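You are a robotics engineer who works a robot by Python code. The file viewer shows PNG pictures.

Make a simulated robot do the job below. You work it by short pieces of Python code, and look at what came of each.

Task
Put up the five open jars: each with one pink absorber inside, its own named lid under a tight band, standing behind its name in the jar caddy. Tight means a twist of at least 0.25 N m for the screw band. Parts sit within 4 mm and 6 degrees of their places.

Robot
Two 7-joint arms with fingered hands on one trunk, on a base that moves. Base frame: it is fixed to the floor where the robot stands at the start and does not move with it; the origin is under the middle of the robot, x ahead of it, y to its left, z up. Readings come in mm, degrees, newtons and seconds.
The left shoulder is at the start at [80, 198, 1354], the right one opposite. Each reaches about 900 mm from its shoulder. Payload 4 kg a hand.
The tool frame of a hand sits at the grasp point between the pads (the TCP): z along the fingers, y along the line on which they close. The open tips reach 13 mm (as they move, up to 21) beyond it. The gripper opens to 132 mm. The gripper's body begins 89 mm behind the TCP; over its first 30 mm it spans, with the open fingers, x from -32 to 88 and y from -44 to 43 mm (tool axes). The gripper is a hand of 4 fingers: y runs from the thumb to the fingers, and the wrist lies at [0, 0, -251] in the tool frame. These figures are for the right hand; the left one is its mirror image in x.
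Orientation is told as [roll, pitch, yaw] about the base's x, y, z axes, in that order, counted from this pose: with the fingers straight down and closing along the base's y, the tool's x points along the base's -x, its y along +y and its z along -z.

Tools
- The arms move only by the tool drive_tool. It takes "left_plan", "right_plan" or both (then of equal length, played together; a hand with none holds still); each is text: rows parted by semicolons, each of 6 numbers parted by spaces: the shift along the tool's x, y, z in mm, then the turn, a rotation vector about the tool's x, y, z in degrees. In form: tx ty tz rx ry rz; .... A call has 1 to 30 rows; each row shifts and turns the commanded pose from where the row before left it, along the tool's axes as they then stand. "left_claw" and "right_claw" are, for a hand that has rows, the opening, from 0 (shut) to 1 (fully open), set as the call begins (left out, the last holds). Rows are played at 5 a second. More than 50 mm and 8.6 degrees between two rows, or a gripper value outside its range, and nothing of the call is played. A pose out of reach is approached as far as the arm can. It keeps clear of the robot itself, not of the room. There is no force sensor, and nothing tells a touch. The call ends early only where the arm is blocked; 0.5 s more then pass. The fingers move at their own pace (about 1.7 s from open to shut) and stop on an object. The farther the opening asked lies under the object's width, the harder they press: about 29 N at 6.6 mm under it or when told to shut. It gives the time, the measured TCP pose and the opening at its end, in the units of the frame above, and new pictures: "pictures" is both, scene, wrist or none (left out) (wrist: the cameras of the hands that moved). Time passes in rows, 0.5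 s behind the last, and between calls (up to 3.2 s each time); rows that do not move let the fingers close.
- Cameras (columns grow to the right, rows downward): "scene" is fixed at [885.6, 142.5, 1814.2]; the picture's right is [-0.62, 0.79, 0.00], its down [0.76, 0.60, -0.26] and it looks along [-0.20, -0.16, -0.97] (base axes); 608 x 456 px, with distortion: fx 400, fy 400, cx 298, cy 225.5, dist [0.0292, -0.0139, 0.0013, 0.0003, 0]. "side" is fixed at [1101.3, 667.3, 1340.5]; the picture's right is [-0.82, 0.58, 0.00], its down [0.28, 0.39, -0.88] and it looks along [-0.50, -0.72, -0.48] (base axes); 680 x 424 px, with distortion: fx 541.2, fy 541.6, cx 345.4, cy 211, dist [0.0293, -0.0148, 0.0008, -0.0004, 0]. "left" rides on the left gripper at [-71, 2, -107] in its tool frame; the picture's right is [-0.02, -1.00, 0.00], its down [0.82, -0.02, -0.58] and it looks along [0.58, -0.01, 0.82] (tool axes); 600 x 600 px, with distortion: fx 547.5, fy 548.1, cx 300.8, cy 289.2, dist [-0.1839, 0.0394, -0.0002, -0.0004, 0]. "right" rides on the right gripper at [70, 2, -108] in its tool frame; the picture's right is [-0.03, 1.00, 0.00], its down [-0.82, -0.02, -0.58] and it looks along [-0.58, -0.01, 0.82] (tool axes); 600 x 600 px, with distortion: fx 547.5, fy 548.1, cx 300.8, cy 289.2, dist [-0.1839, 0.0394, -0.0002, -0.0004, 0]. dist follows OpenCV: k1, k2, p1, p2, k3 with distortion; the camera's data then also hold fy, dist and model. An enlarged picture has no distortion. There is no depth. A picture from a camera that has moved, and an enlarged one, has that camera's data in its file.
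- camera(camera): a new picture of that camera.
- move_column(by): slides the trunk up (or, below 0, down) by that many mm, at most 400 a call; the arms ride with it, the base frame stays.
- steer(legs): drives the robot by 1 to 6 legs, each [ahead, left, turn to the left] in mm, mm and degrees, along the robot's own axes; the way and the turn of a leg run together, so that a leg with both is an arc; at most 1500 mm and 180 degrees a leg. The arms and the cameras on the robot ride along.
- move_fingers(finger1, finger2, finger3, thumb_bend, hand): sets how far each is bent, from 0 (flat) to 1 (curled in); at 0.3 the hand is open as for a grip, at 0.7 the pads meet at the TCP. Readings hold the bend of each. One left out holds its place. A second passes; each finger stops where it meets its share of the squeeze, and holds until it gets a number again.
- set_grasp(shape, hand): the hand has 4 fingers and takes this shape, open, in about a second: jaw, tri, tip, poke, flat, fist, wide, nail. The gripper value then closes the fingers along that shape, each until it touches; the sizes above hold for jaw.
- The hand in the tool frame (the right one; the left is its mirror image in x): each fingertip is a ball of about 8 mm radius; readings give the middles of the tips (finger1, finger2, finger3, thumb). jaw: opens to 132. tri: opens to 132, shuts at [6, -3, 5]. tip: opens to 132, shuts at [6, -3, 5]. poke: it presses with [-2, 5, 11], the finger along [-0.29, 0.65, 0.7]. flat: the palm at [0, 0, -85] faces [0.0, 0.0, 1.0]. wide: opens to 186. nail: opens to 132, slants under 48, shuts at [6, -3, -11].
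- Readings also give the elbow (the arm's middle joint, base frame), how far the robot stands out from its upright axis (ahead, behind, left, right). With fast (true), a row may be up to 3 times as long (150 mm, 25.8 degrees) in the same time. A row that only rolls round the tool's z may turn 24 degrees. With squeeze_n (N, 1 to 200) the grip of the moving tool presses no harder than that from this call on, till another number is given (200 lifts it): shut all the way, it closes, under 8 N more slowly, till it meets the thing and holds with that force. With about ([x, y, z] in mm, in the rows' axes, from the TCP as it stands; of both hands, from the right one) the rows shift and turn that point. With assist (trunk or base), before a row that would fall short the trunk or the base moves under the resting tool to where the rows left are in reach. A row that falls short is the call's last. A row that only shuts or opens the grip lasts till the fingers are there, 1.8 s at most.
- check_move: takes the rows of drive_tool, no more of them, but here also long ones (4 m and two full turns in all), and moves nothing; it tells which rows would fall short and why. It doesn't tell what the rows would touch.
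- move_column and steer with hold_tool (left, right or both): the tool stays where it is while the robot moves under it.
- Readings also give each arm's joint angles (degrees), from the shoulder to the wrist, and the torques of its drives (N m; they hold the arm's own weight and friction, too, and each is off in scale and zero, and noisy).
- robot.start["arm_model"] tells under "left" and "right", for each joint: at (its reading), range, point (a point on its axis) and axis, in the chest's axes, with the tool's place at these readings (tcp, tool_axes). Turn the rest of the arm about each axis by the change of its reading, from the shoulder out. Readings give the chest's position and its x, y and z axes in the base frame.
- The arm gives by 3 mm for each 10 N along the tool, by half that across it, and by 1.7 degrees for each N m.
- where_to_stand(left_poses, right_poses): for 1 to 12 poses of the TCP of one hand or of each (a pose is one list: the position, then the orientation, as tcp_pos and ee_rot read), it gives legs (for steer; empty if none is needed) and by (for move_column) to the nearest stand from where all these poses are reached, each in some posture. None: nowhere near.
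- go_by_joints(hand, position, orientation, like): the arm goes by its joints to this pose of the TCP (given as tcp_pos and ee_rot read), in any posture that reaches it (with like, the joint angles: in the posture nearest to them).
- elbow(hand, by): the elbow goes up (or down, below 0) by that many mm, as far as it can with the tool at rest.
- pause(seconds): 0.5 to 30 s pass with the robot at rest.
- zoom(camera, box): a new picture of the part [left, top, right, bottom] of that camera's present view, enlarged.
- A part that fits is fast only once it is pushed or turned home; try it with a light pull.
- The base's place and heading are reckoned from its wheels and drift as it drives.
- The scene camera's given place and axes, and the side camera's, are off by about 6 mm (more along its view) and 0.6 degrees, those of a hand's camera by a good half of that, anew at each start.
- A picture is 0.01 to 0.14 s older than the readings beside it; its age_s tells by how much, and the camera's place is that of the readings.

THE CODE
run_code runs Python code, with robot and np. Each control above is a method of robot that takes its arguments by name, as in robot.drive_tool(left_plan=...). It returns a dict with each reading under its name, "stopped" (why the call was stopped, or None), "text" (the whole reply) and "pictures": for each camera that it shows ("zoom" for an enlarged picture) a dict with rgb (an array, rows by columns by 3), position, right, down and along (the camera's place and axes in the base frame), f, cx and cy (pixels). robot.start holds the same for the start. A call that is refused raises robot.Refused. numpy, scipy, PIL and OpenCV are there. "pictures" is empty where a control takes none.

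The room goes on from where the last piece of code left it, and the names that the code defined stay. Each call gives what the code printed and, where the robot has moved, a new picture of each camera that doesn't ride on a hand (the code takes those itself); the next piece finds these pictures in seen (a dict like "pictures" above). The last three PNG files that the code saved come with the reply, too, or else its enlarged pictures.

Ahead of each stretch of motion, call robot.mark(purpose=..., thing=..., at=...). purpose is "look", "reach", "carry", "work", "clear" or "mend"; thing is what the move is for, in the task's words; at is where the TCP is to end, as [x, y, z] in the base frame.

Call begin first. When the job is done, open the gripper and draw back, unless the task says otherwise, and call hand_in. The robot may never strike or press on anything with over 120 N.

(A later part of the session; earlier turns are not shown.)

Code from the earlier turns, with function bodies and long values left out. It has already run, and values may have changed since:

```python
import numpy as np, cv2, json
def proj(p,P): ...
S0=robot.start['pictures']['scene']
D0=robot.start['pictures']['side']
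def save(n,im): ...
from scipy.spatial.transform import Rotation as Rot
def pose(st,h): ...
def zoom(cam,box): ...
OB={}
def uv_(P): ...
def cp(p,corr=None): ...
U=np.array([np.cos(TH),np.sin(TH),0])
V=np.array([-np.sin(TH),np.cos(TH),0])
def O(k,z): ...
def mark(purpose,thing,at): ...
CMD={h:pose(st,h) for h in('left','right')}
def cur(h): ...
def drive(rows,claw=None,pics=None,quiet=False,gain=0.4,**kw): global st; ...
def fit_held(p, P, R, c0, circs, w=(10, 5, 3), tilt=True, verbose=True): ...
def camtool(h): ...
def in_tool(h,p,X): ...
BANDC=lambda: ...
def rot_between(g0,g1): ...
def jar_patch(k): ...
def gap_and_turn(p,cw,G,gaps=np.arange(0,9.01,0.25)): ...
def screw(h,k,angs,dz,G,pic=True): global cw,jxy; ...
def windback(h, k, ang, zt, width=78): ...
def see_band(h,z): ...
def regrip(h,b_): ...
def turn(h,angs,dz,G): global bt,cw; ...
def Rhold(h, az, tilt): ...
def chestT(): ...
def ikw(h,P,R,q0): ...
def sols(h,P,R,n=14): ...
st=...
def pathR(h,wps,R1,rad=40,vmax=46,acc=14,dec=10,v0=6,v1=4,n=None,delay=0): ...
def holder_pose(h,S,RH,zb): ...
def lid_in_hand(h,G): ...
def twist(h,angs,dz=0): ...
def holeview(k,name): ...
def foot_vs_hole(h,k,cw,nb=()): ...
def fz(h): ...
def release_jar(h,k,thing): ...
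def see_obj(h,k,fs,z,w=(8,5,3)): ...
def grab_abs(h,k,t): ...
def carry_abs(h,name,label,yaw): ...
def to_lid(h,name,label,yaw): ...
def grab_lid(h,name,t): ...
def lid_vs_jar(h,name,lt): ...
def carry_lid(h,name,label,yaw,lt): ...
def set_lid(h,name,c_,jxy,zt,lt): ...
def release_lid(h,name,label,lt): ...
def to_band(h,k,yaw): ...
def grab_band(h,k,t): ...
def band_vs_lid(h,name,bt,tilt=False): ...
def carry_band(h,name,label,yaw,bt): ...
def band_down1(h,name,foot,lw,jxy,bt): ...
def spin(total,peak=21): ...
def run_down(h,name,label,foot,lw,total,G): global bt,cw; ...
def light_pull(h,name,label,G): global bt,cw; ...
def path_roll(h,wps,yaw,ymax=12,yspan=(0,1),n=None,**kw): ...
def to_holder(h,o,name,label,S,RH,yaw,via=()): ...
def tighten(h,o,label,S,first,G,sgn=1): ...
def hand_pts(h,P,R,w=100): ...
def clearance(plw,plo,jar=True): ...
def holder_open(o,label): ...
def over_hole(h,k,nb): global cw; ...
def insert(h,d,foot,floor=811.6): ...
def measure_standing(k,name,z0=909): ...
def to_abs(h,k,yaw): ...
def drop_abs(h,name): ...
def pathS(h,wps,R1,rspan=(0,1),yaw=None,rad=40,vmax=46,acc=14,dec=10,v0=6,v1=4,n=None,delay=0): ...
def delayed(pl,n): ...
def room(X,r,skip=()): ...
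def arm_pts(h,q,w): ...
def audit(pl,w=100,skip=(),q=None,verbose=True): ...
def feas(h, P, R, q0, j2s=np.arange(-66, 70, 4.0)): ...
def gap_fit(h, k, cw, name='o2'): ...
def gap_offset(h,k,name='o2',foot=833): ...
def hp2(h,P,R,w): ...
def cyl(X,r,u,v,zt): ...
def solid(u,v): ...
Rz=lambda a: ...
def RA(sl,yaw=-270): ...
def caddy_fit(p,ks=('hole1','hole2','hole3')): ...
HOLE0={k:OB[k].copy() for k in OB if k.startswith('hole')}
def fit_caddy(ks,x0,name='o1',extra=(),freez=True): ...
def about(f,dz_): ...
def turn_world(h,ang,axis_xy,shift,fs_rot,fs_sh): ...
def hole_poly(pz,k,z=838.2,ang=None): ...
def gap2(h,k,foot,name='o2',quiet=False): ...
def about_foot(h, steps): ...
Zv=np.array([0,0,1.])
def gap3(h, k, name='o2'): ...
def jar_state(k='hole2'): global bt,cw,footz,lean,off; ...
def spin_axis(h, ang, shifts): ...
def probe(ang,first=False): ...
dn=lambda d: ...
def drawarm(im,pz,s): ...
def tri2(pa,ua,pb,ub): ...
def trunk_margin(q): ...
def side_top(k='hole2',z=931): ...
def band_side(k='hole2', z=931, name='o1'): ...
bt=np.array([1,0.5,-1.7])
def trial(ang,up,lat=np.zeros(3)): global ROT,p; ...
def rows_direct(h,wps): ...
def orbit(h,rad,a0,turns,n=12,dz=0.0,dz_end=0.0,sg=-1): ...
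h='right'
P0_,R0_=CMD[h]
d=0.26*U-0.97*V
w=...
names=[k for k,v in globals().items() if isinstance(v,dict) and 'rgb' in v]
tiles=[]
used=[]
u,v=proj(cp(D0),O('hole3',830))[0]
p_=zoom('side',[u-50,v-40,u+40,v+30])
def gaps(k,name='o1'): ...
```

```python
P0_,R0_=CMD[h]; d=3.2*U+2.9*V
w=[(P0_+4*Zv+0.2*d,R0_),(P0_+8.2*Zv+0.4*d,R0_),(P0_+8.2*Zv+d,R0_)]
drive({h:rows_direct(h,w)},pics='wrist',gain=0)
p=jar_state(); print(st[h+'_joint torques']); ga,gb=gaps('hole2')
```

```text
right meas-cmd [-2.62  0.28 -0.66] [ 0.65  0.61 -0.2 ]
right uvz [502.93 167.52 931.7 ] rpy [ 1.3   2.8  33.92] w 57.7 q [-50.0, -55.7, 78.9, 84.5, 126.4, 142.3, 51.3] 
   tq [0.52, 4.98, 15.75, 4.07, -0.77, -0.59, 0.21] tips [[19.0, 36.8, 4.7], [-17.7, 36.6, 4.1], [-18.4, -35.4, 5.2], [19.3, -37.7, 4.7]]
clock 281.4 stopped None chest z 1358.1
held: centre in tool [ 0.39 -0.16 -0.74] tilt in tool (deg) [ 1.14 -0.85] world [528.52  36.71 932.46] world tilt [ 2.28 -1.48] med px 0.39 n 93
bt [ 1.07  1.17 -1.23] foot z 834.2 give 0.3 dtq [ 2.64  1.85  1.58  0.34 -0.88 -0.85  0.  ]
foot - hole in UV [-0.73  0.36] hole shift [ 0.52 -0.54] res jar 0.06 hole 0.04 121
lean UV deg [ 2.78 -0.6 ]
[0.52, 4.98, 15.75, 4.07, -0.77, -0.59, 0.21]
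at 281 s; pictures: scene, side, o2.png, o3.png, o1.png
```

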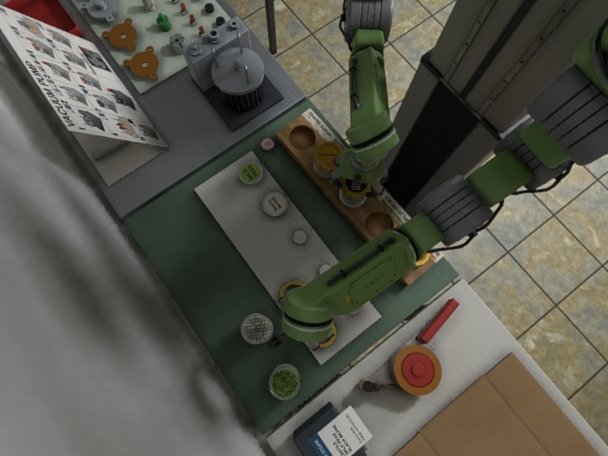

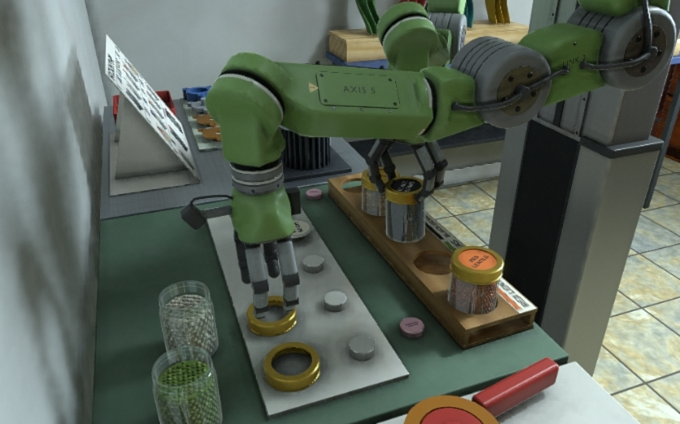

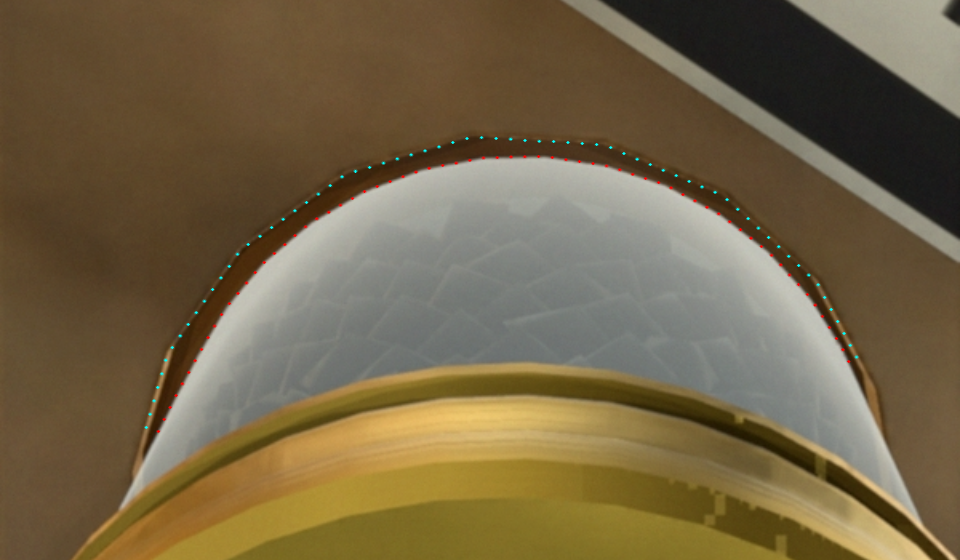

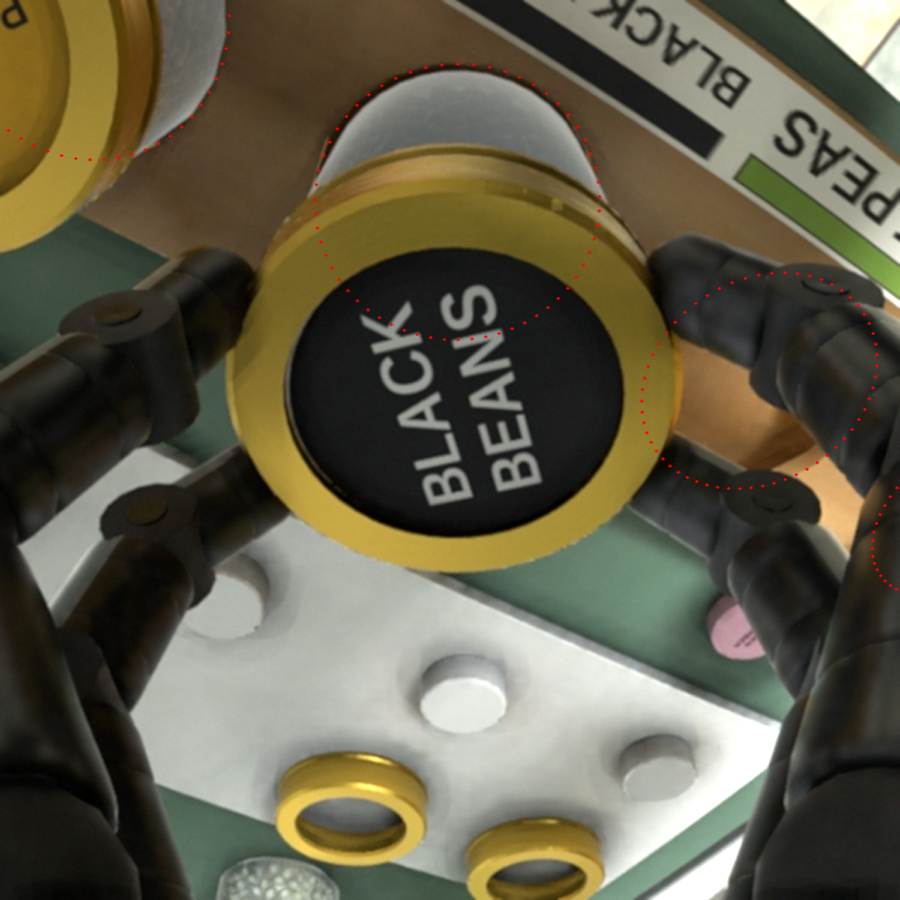

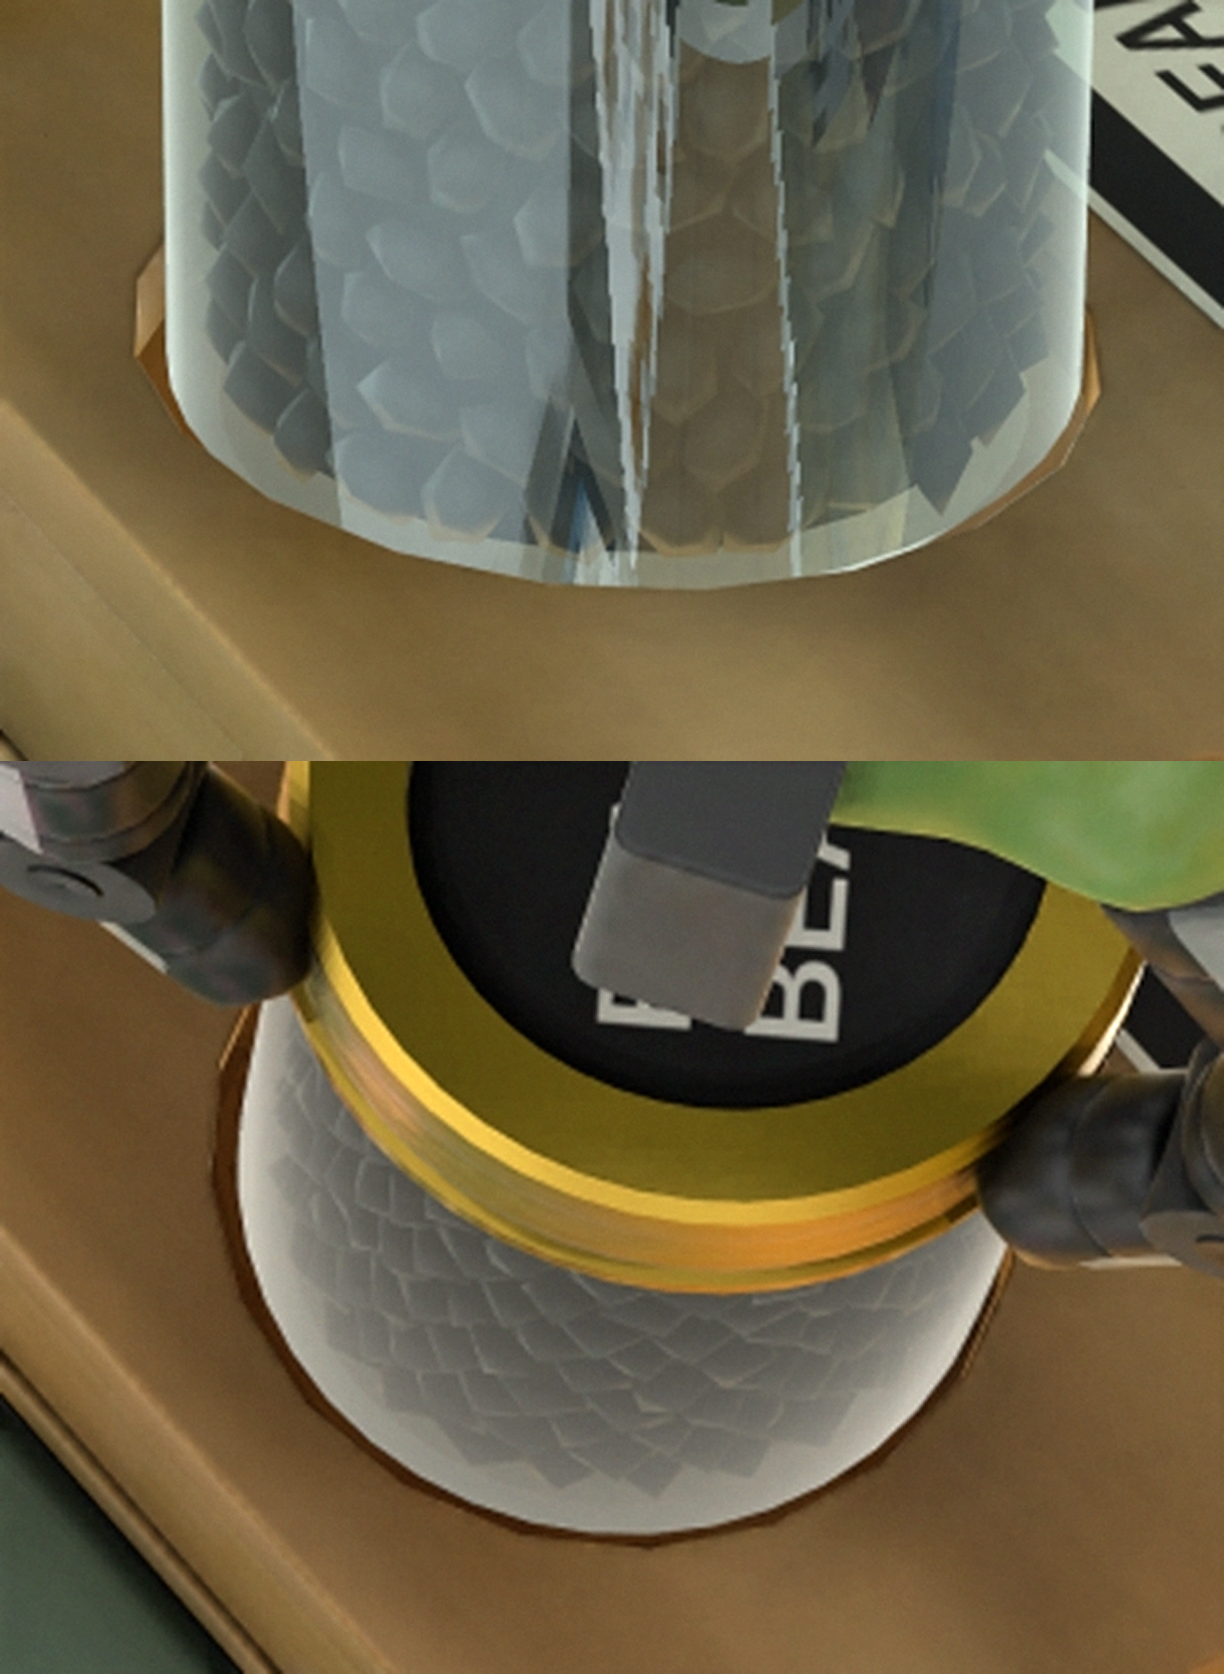

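```python
def foot_steps(h,steps):
    P0_,R0_=CMD[h]; f0=P0_+R0_@bt+[0,0,-93.0]; w=[]
    for sh,(lu,lv) in steps:
        n_=np.radians(lu)*U+np.radians(lv)*V; dR=Rot.from_rotvec([-n_[1],n_[0],0]).as_matrix()
        w.append((f0+np.array(sh,float)+dR@(P0_-f0),dR@R0_))
    return rows_direct(h,w)
r_=foot_steps(h,[(-3.9*U+1.5*Zv,(-0.8,0.1)),(-5.5*U+1.5*Zv,(-2.0,0.2)),(-7.4*U+1.0*Zv,(-2.6,0.2)),(-7.4*U-2*Zv-0.2*V,(-2.6,0.2)),(-7.2*U-4.5*Zv-0.4*V,(-2.6,0.2))])
drive({h:r_},pics='wrist',gain=0)
p=jar_state(); print(st[h+'_joint torques']); ga,gb=gaps('hole2')
```

```text
right meas-cmd [-0.4   0.53  2.26] [-0.33 -0.12 -0.12]
right uvz [493.66 168.23 930.1 ] rpy [-1.5   0.4  33.92] w 58.0 q [-54.9, -56.9, 76.3, 88.8, 124.6, 140.1, 56.8] 
   tq [-0.64, 2.49, 10.71, 1.95, 0.08, 0.22, 0.16] tips [[19.0, 36.8, 4.7], [-17.9, 36.1, 3.8], [-17.6, -35.5, 4.8], [19.3, -37.7, 4.7]]
clock 282.9 stopped None chest z 1358.0
held: centre in tool [ 1.8   0.31 -1.65] tilt in tool (deg) [ 2.1  -0.06] world [518.2   39.74 931.75] world tilt [-2.08  0.78] med px 0.32 n 95
bt [ 1.23  1.08 -1.75] foot z 833.3 give 3.3 dtq [ 1.48 -0.64 -3.46 -1.78 -0.03 -0.04 -0.05]
foot - hole in UV [-0.78 -0.72] hole shift [-1.48 -0.01] res jar 0.07 hole 0.11 108
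lean UV deg [-2.49  0.26]
[-0.64, 2.49, 10.71, 1.95, 0.08, 0.22, 0.16]
at 283 s; pictures: scene, side, o2.png, o3.png, o1.png
```

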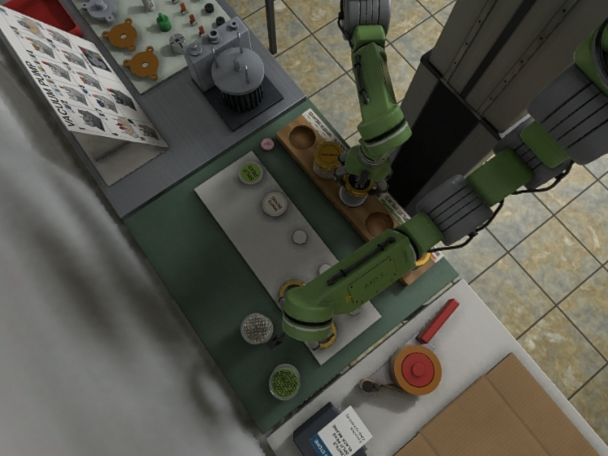

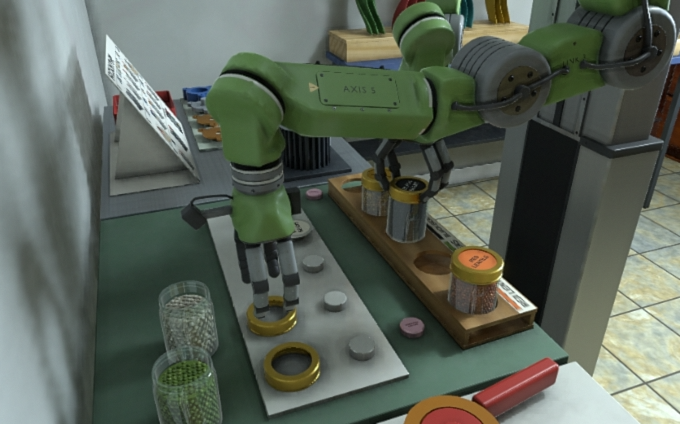

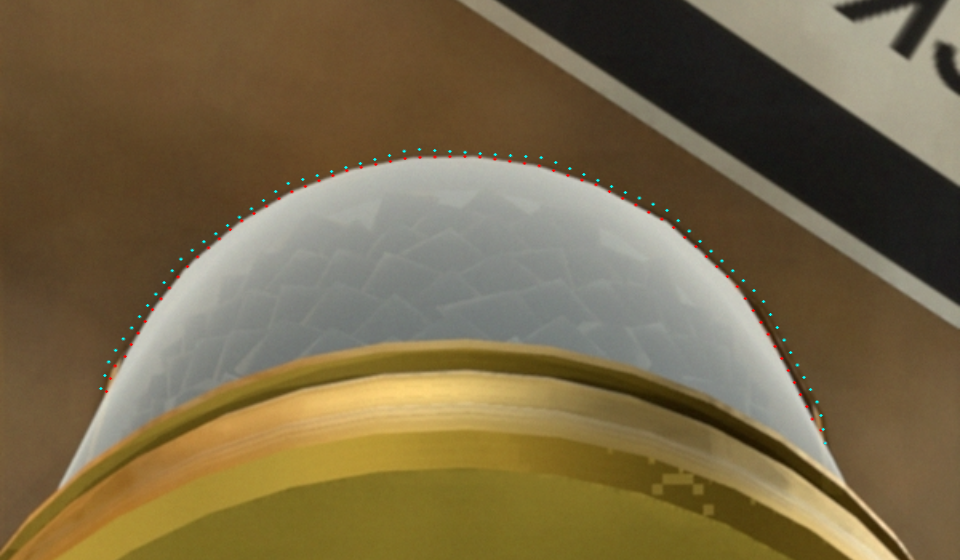

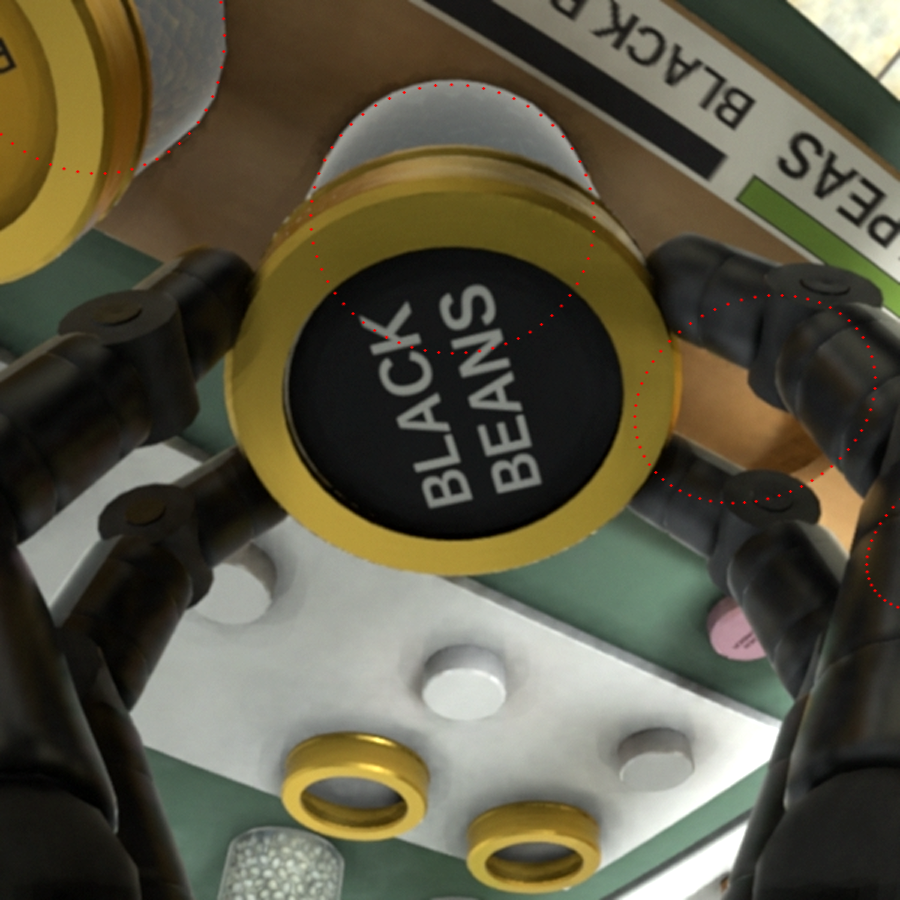

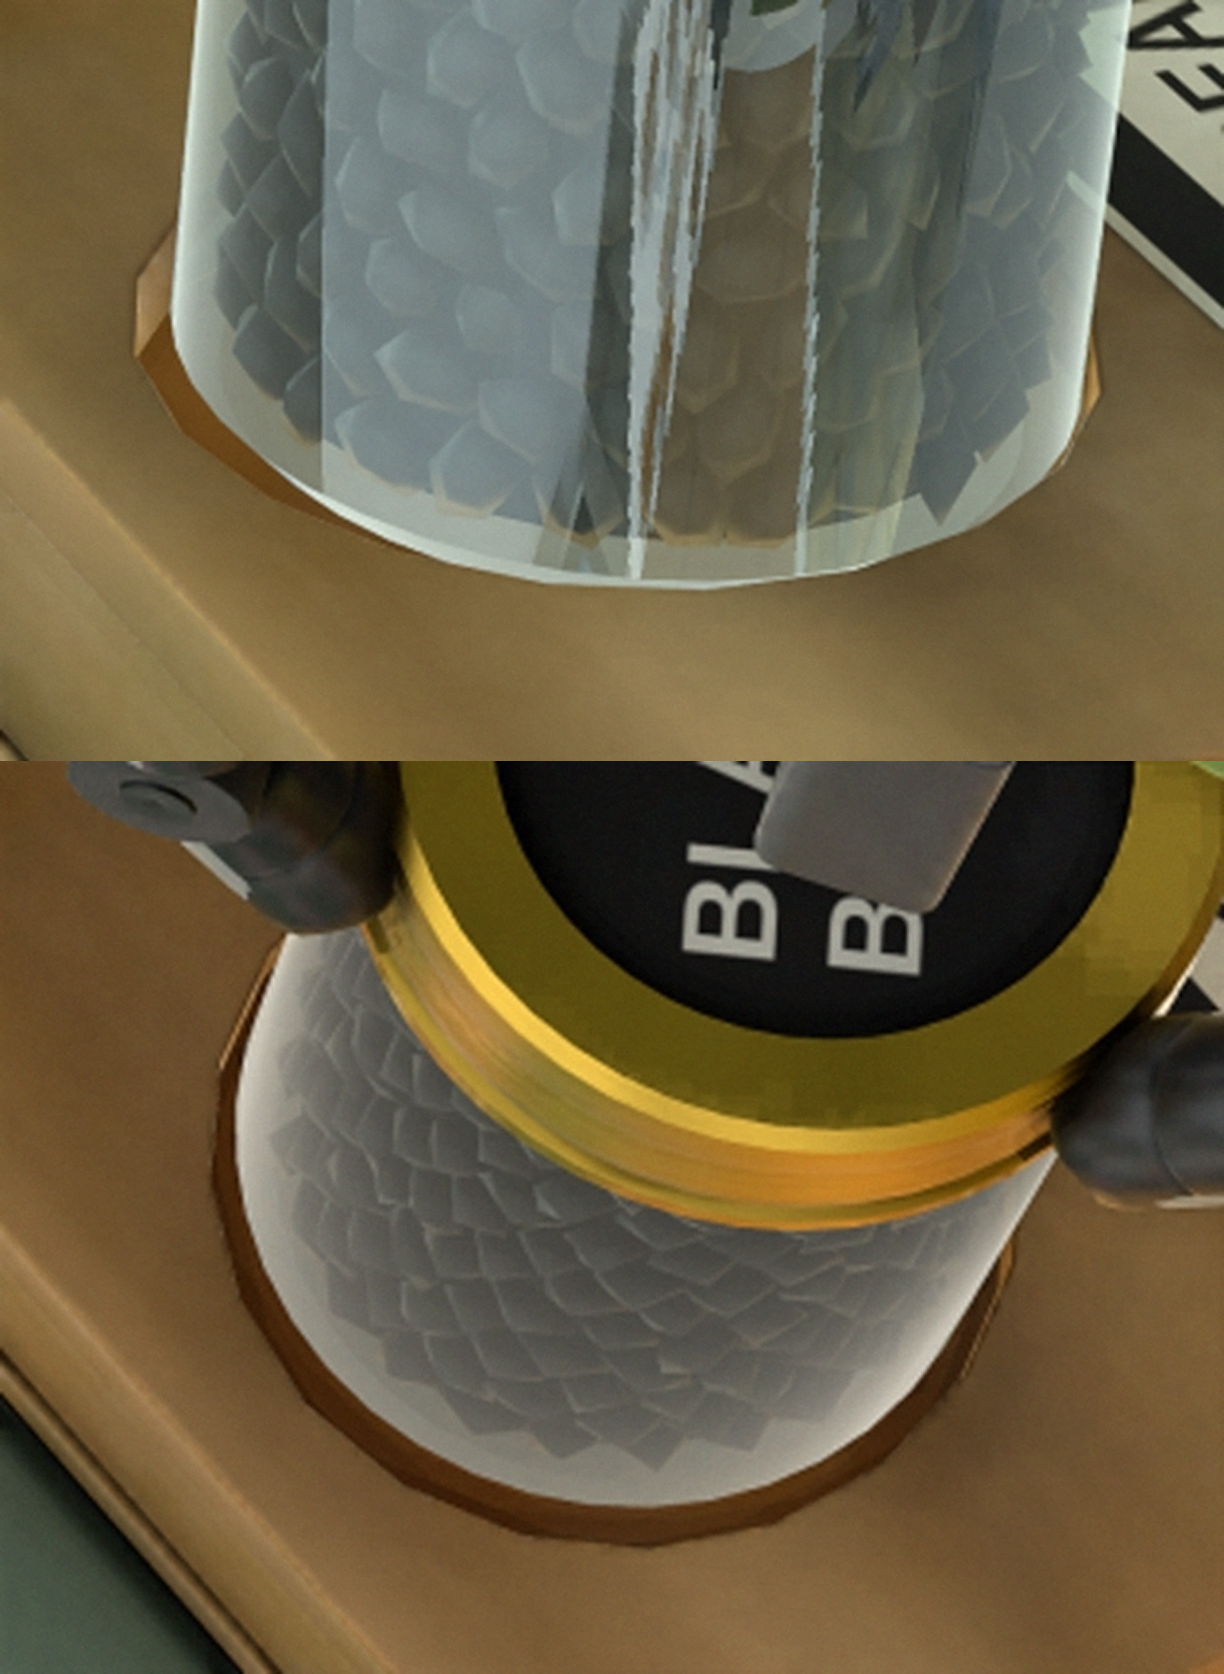

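```python
P,R=pose(st,h); ct,nt,cw,im=fit_held(p,P,R,P+R@bt,BANDC(),w=(10,6,3)); print(nt)
NT=np.array([np.sin(np.radians(1.65)),np.sin(np.radians(-0.55)),1.0]); NT/=np.linalg.norm(NT)
def free_foot(h):
    Pc,Rc=CMD[h]; n=Rc@NT; n=-n*np.sign(n[2])   # axis pointing down
    f=Pc+Rc@bt+n*93.5; return uv_(f[:2]-OB['hole2']),np.degrees(uv_(-n[:2])),f[2]-5
print(free_foot(h), gap2.c-OB['hole2'])
print(np.degrees(uv_((R@nt)[:2]*np.sign((R@nt)[2]))))
```

```text
held: centre in tool [ 1.92  0.26 -1.86] tilt in tool (deg) [1.85 0.03] world [518.1   39.66 931.96] world tilt [-1.88  0.96] med px 0.27 n 95
[ 0.03  0.   -1.  ]
(array([-6.93, -4.29]), array([0.75, 2.55]), np.float64(831.1706242100538)) [-2.41 -0.5 ]
[-2.06  0.46]
at 283 s; pictures: none, as the robot has not moved
```

```python
NT=np.array([np.sin(np.radians(1.7)),np.sin(np.radians(-0.3)),-1.0]); NT/=np.linalg.norm(NT)
fo,ln,fzz=free_foot(h); print(fo,ln,fzz)
hs=np.array([-0.5,0.5])   # mean hole shift seen by the hand camera
P0_,R0_=CMD[h]; f0=P0_+R0_@bt+[0,0,-93.0]
n_=np.radians(-ln[0])*U+np.radians(-ln[1])*V; dR=Rot.from_rotvec([-n_[1],n_[0],0]).as_matrix()
sh=(hs[0]-fo[0])*U+(hs[1]-fo[1])*V; Pc=f0+sh+dR@(P0_-f0); Rc=dR@R0_
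w=[(Pc+1.8*Zv-4*U,Rc)]
N=20
for i in range(N+3):
    r=10.5*min(1,(i+2)/3.0)*min(1,(N+2-i)/3.0); a=np.radians(180-36.0*(i+1))
    w.append((Pc+r*(np.cos(a)*U+np.sin(a)*V)+(1.8-2.0*i/N-(1.0*(i-N) if i>N else 0))*Zv,Rc))
drive({h:rows_direct(h,w)},pics='wrist',gain=0)
p=jar_state(); print(st[h+'_joint torques'],free_foot(h)); ga,gb=gaps('hole2')
```

```text
[-3.18 -0.08] [-1.55 -0.03] 831.1039464416097
right meas-cmd [-2.04  1.61  3.24] [-0.73 -0.05  0.39]
right uvz [496.95 169.49 928.6 ] rpy [-1.    1.9  34.42] w 58.0 q [-53.4, -55.0, 76.4, 86.8, 123.8, 142.6, 53.4] 
   tq [0.42, 2.3, 11.2, 2.11, -0.6, -0.64, 0.33] tips [[17.8, 36.4, 3.3], [-17.9, 36.1, 3.8], [-18.2, -34.8, 3.8], [19.3, -37.7, 4.7]]
clock 288.2 stopped None chest z 1358.2
held: centre in tool [ 1.95  1.29 -2.64] tilt in tool (deg) [1.25 0.6 ] world [521.3   41.02 931.28] world tilt [0.07 1.72] med px 0.32 n 92
bt [ 1.42  1.23 -2.38] foot z 832.6 give 4.2 dtq [ 2.54 -0.83 -2.97 -1.62 -0.71 -0.9   0.12]
foot - hole in UV [-0.93 -0.31] hole shift [-1.52 -0.42] res jar 0.04 hole 0.08 95
lean UV deg [-0.79  1.5 ]
[0.42, 2.3, 11.2, 2.11, -0.6, -0.64, 0.33] (array([-0.74,  0.53]), array([0., 0.]), np.float64(829.2747025829667))
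at 288 s; pictures: scene, side, o2.png, o3.png, o1.png
```

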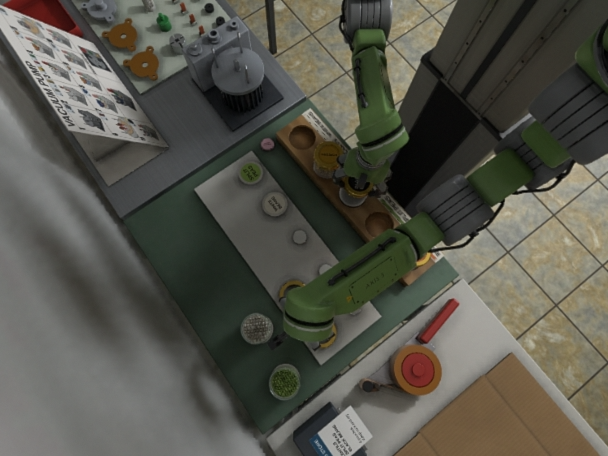

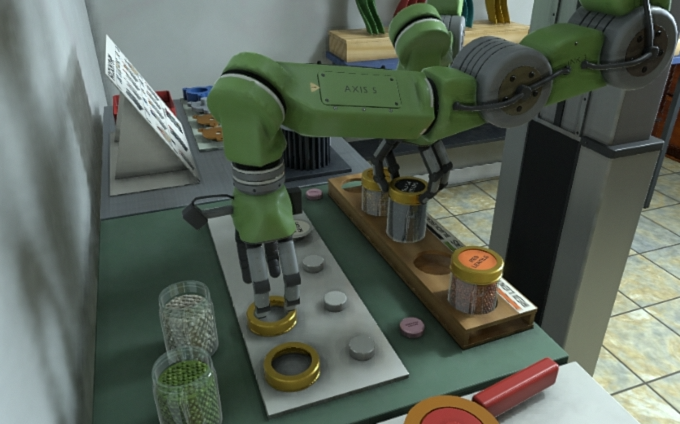

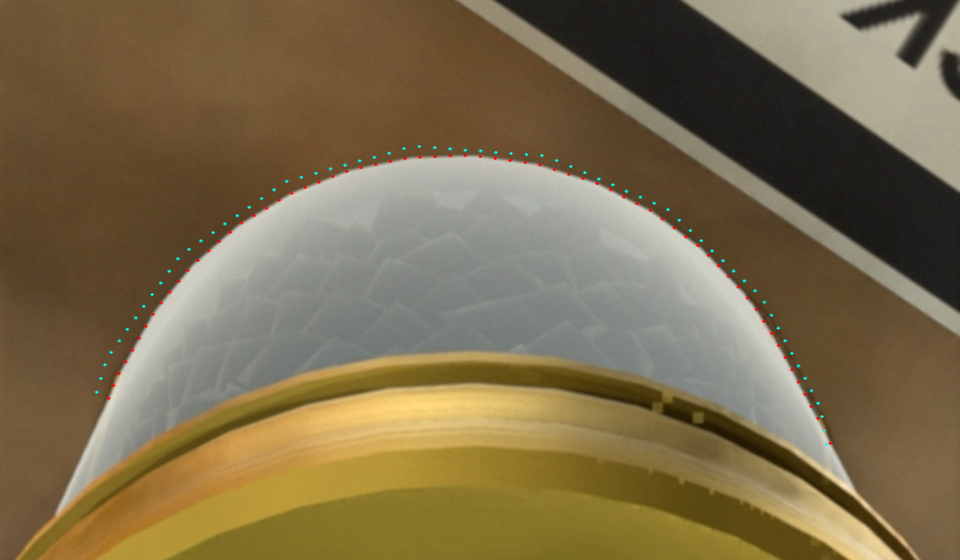

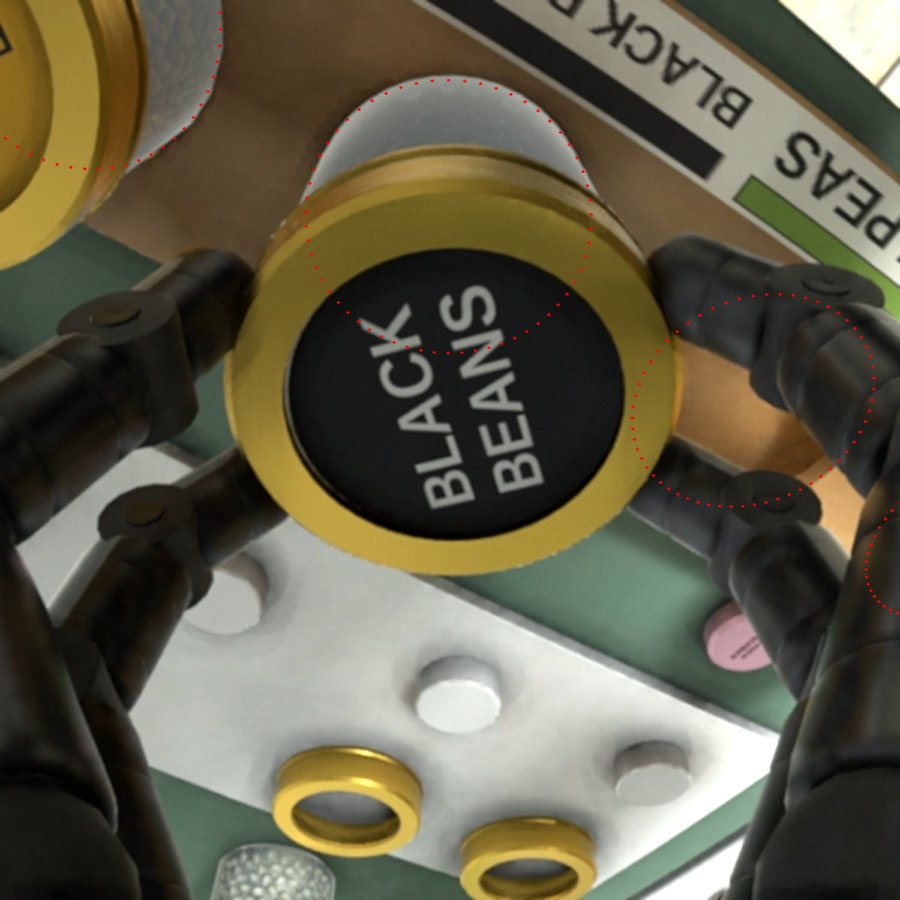

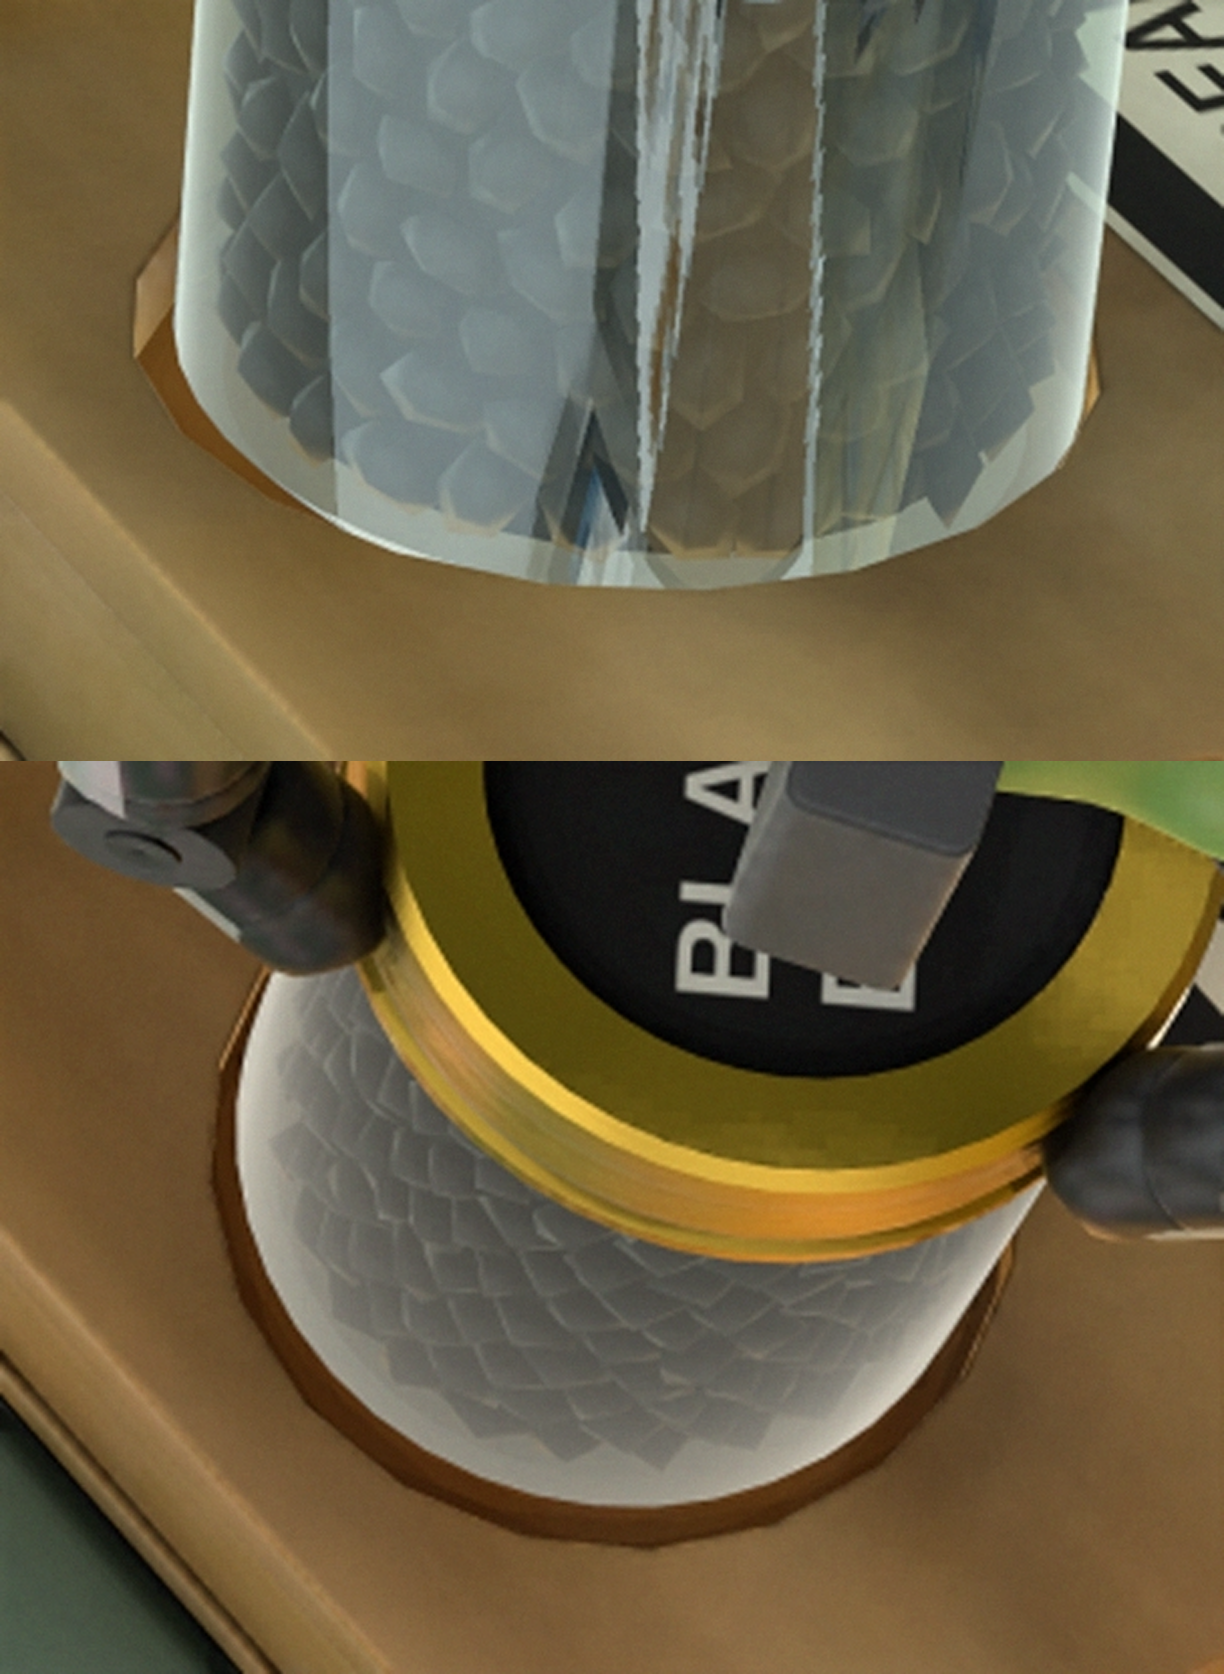

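```python
P0_,R0_=CMD[h]; mark('mend','black beans jar',P0_+95*U+42*Zv)
w=[(P0_+4*Zv,R0_),(P0_+10*Zv,R0_),(P0_+22*Zv,R0_),(P0_+37*Zv+3*U,R0_),(P0_+42*Zv+25*U,R0_),(P0_+42*Zv+60*U,R0_),(P0_+42*Zv+85*U,R0_),(P0_+42*Zv+95*U,R0_)]
drive({h:rows_direct(h,w)},pics='wrist',gain=0)
p=st['pictures'][h]; save('o3',cv2.resize(np.clip(p['rgb']*1.7,0,255).astype(np.uint8),None,fx=1.6,fy=1.6,interpolation=cv2.INTER_CUBIC))
u,v=proj(cp(D0),O('hole2',845)+45*U)[0]; a_=zoom('side',[u-70,v-55,u+70,v+40]); save('o1',cv2.resize(np.clip(a_['rgb']*2.0,0,255).astype(np.uint8),None,fx=1.8,fy=1.8,interpolation=cv2.INTER_CUBIC))
u,v=proj(cp(p),O('hole2',825))[0]; b_=zoom('right',[u-110,max(0,v-100),u+110,max(0,v-100)+220]); save('o2',cv2.resize(np.clip(b_['rgb']*2.2,0,255).astype(np.uint8),None,fx=1.5,fy=1.5,interpolation=cv2.INTER_CUBIC))
```

```text
right meas-cmd [-1.14 -1.74 -0.36] [ 0.03  0.22 -0.14]
right uvz [593.64 166.48 967.  ] rpy [-0.2   1.9  33.92] w 58.0 q [-38.9, -43.8, 87.5, 68.5, 117.3, 150.9, 32.5] 
   tq [-1.39, 6.4, 17.66, 3.89, -0.02, 0.09, 0.26] tips [[17.9, 36.9, 5.5], [-17.9, 36.1, 3.8], [-17.9, -36.9, 4.1], [17.7, -37.3, 4.4]]
clock 290.3 stopped None chest z 1355.1
at 290 s; pictures: scene, side, o3.png, o1.png, o2.png
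```

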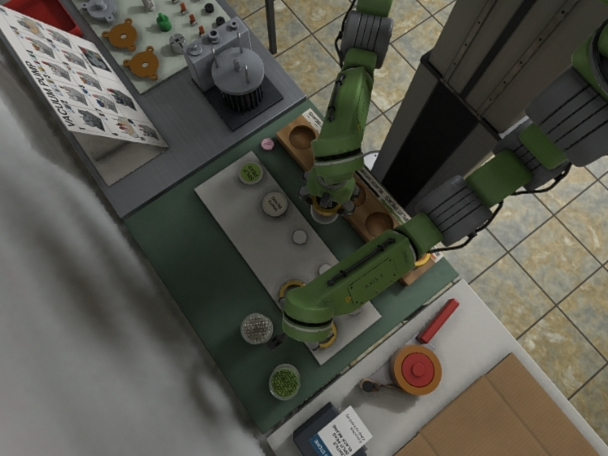

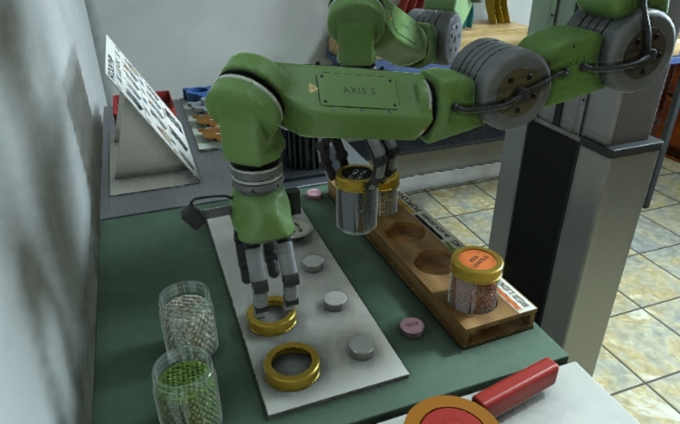

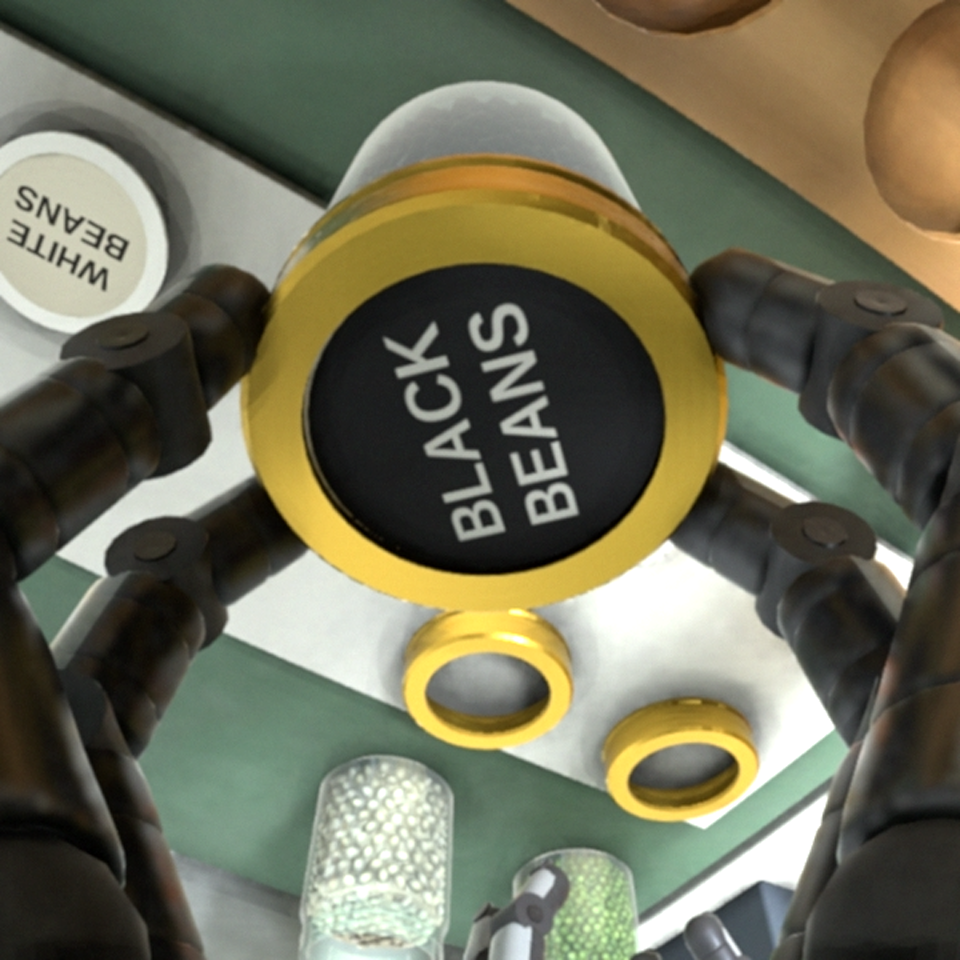

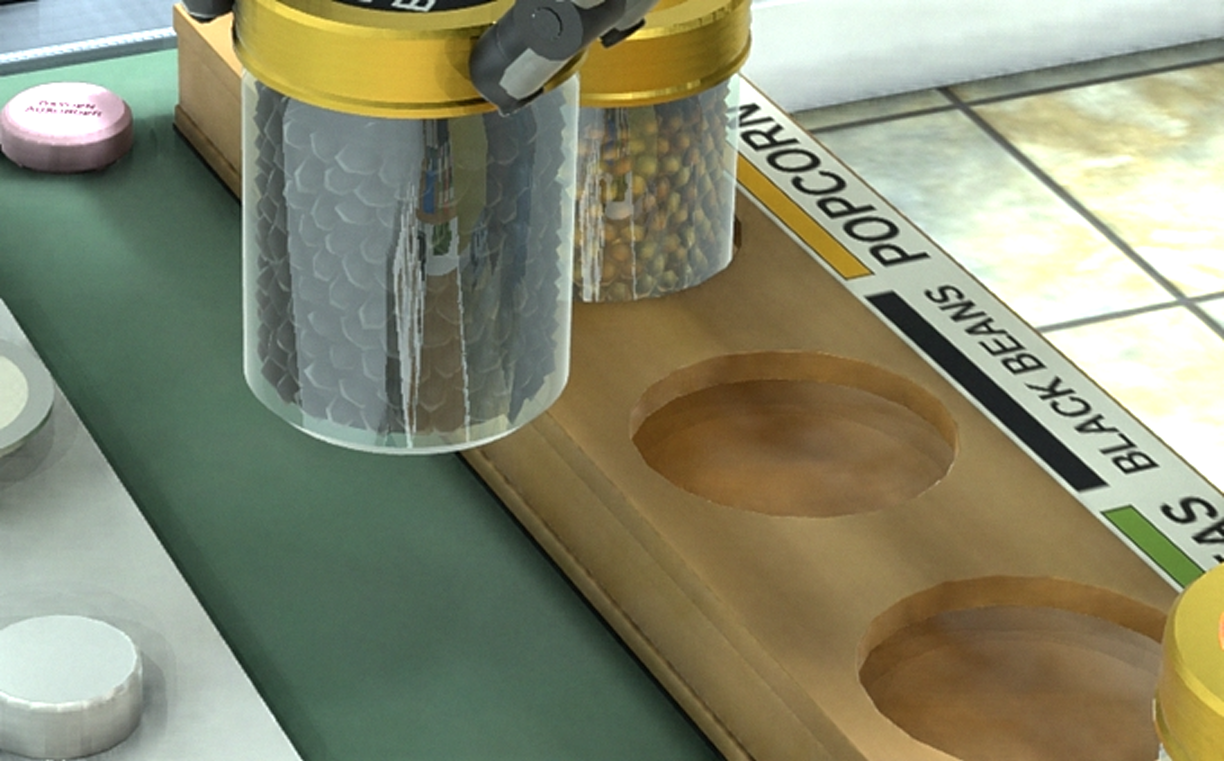

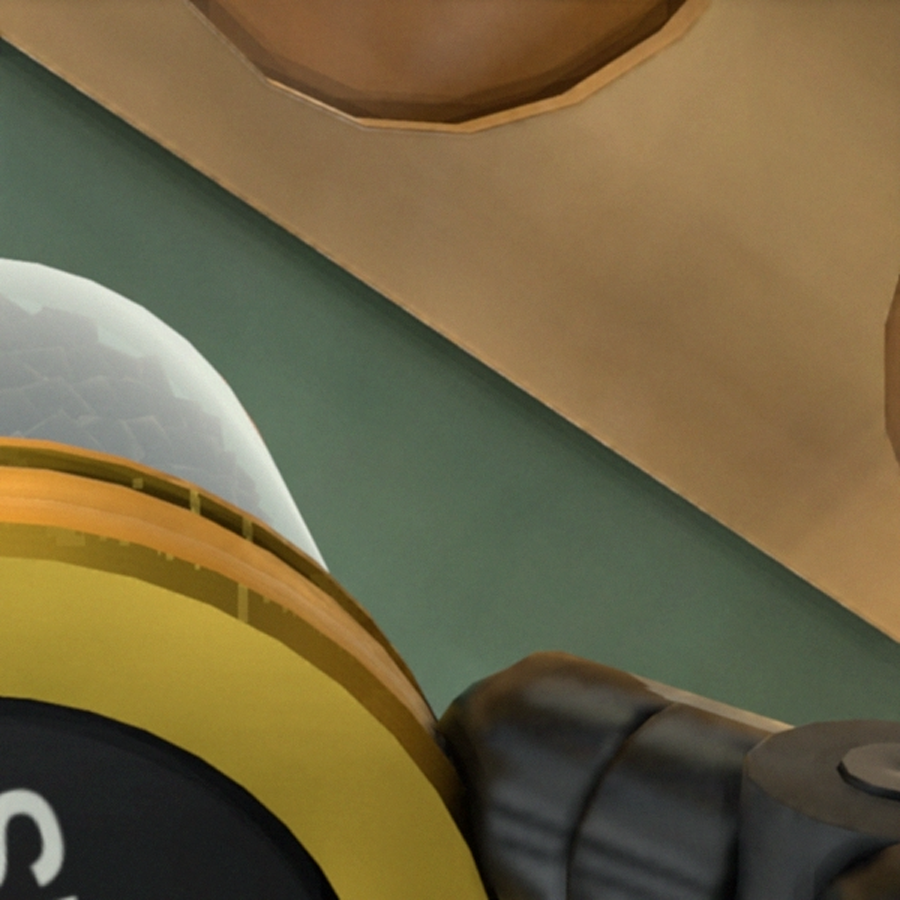

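```python
p=st['pictures'][h]; P,R=pose(st,h); camtool(h); ct,nt,cw,im=fit_held(p,P,R,P+R@bt,BANDC(),w=(10,6,3)); bt=in_tool(h,p,cw); NT=nt/np.linalg.norm(nt); print(bt,NT,free_foot(h))
def jar_pose(h,k,offuv,leanuv,fz_,spin=0.0,R0_=None):
    # TCP pose that puts the free jar's foot at this offset from the hole, with this lean; spin about its own axis (+ = anticlockwise from above)
    R0_=CMD[h][1] if R0_ is None else R0_
    n0=R0_@NT; n0=n0*np.sign(n0[2]); n1=np.tan(np.radians(leanuv[0]))*U+np.tan(np.radians(leanuv[1]))*V+Zv; n1/=np.linalg.norm(n1)
    R1=Rot.from_rotvec(n1*np.radians(spin)).as_matrix()@Rot.from_rotvec(np.cross(n0,n1)).as_matrix()@R0_
    f=O(k,fz_)+offuv[0]*U+offuv[1]*V
    return f+n1*98.5-R1@bt,R1
P0_,R0_=CMD[h]; P1,R1=jar_pose(h,'hole2',(0.7,1.4),(-1.8,-2.2),841.0)
mark('mend','black beans jar',O('hole2',908))
w=[]
for s_,z_ in ((0.12,0.03),(0.4,0.15),(0.7,0.4),(0.92,0.7),(1,0.9),(1,1)):
    w.append((np.r_[(P0_+(P1-P0_)*s_)[:2],P0_[2]+(P1[2]-P0_[2])*z_],Rot.from_rotvec(Rot.from_matrix(R1@R0_.T).as_rotvec()*s_).as_matrix()@R0_))
drive({h:rows_direct(h,w)},pics='wrist',gain=0)
p=jar_state(); print(st[h+'_joint torques'],free_foot(h)); ga,gb=gaps('hole2')
```

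```text
held: centre in tool [ 1.59  1.75 -1.9 ] tilt in tool (deg) [1.55 0.17] world [614.38  14.55 968.94] world tilt [0.21 0.46] med px 0.26 n 95
[ 1.28  1.12 -1.63] [ 0.03  0.   -1.  ] (array([94.64, -0.27]), array([-0.13,  0.47]), np.float64(870.51785844873))
right meas-cmd [-1.23  1.37  0.64] [ 0.31  0.08 -0.15]
right uvz [496.02 166.67 938.4 ] rpy [ 1.3  -1.2  33.92] w 58.0 q [-52.0, -54.3, 69.8, 97.1, 123.8, 144.0, 51.7] 
   tq [-0.59, 3.38, 14.73, 3.49, -0.07, 0.17, 0.14] tips [[17.9, 36.9, 5.5], [-17.9, 36.1, 3.8], [-17.9, -36.9, 4.1], [17.7, -37.3, 4.4]]
clock 292.0 stopped None chest z 1355.1
held: centre in tool [ 1.19 -0.46 -0.74] tilt in tool (deg) [ 1.58 -0.03] world [520.92  37.04 939.11] world tilt [-2.17 -2.17] med px 0.29 n 95
bt [ 1.24  1.16 -1.6 ] foot z 841.1 give 1.6 dtq [ 1.53  0.25  0.56 -0.24 -0.18 -0.09 -0.07]
foot - hole in UV [0.34 2.1 ] hole shift [-0.41  0.26] res jar 0.06 hole 0.05 129
lean UV deg [-1.61 -2.75]
[-0.59, 3.38, 14.73, 3.49, -0.07, 0.17, 0.14] (array([0.55, 1.27]), array([-1.8, -2.2]), np.float64(840.9725982583838))
at 292 s; pictures: scene, side, o2.png, o3.png, o1.png
```

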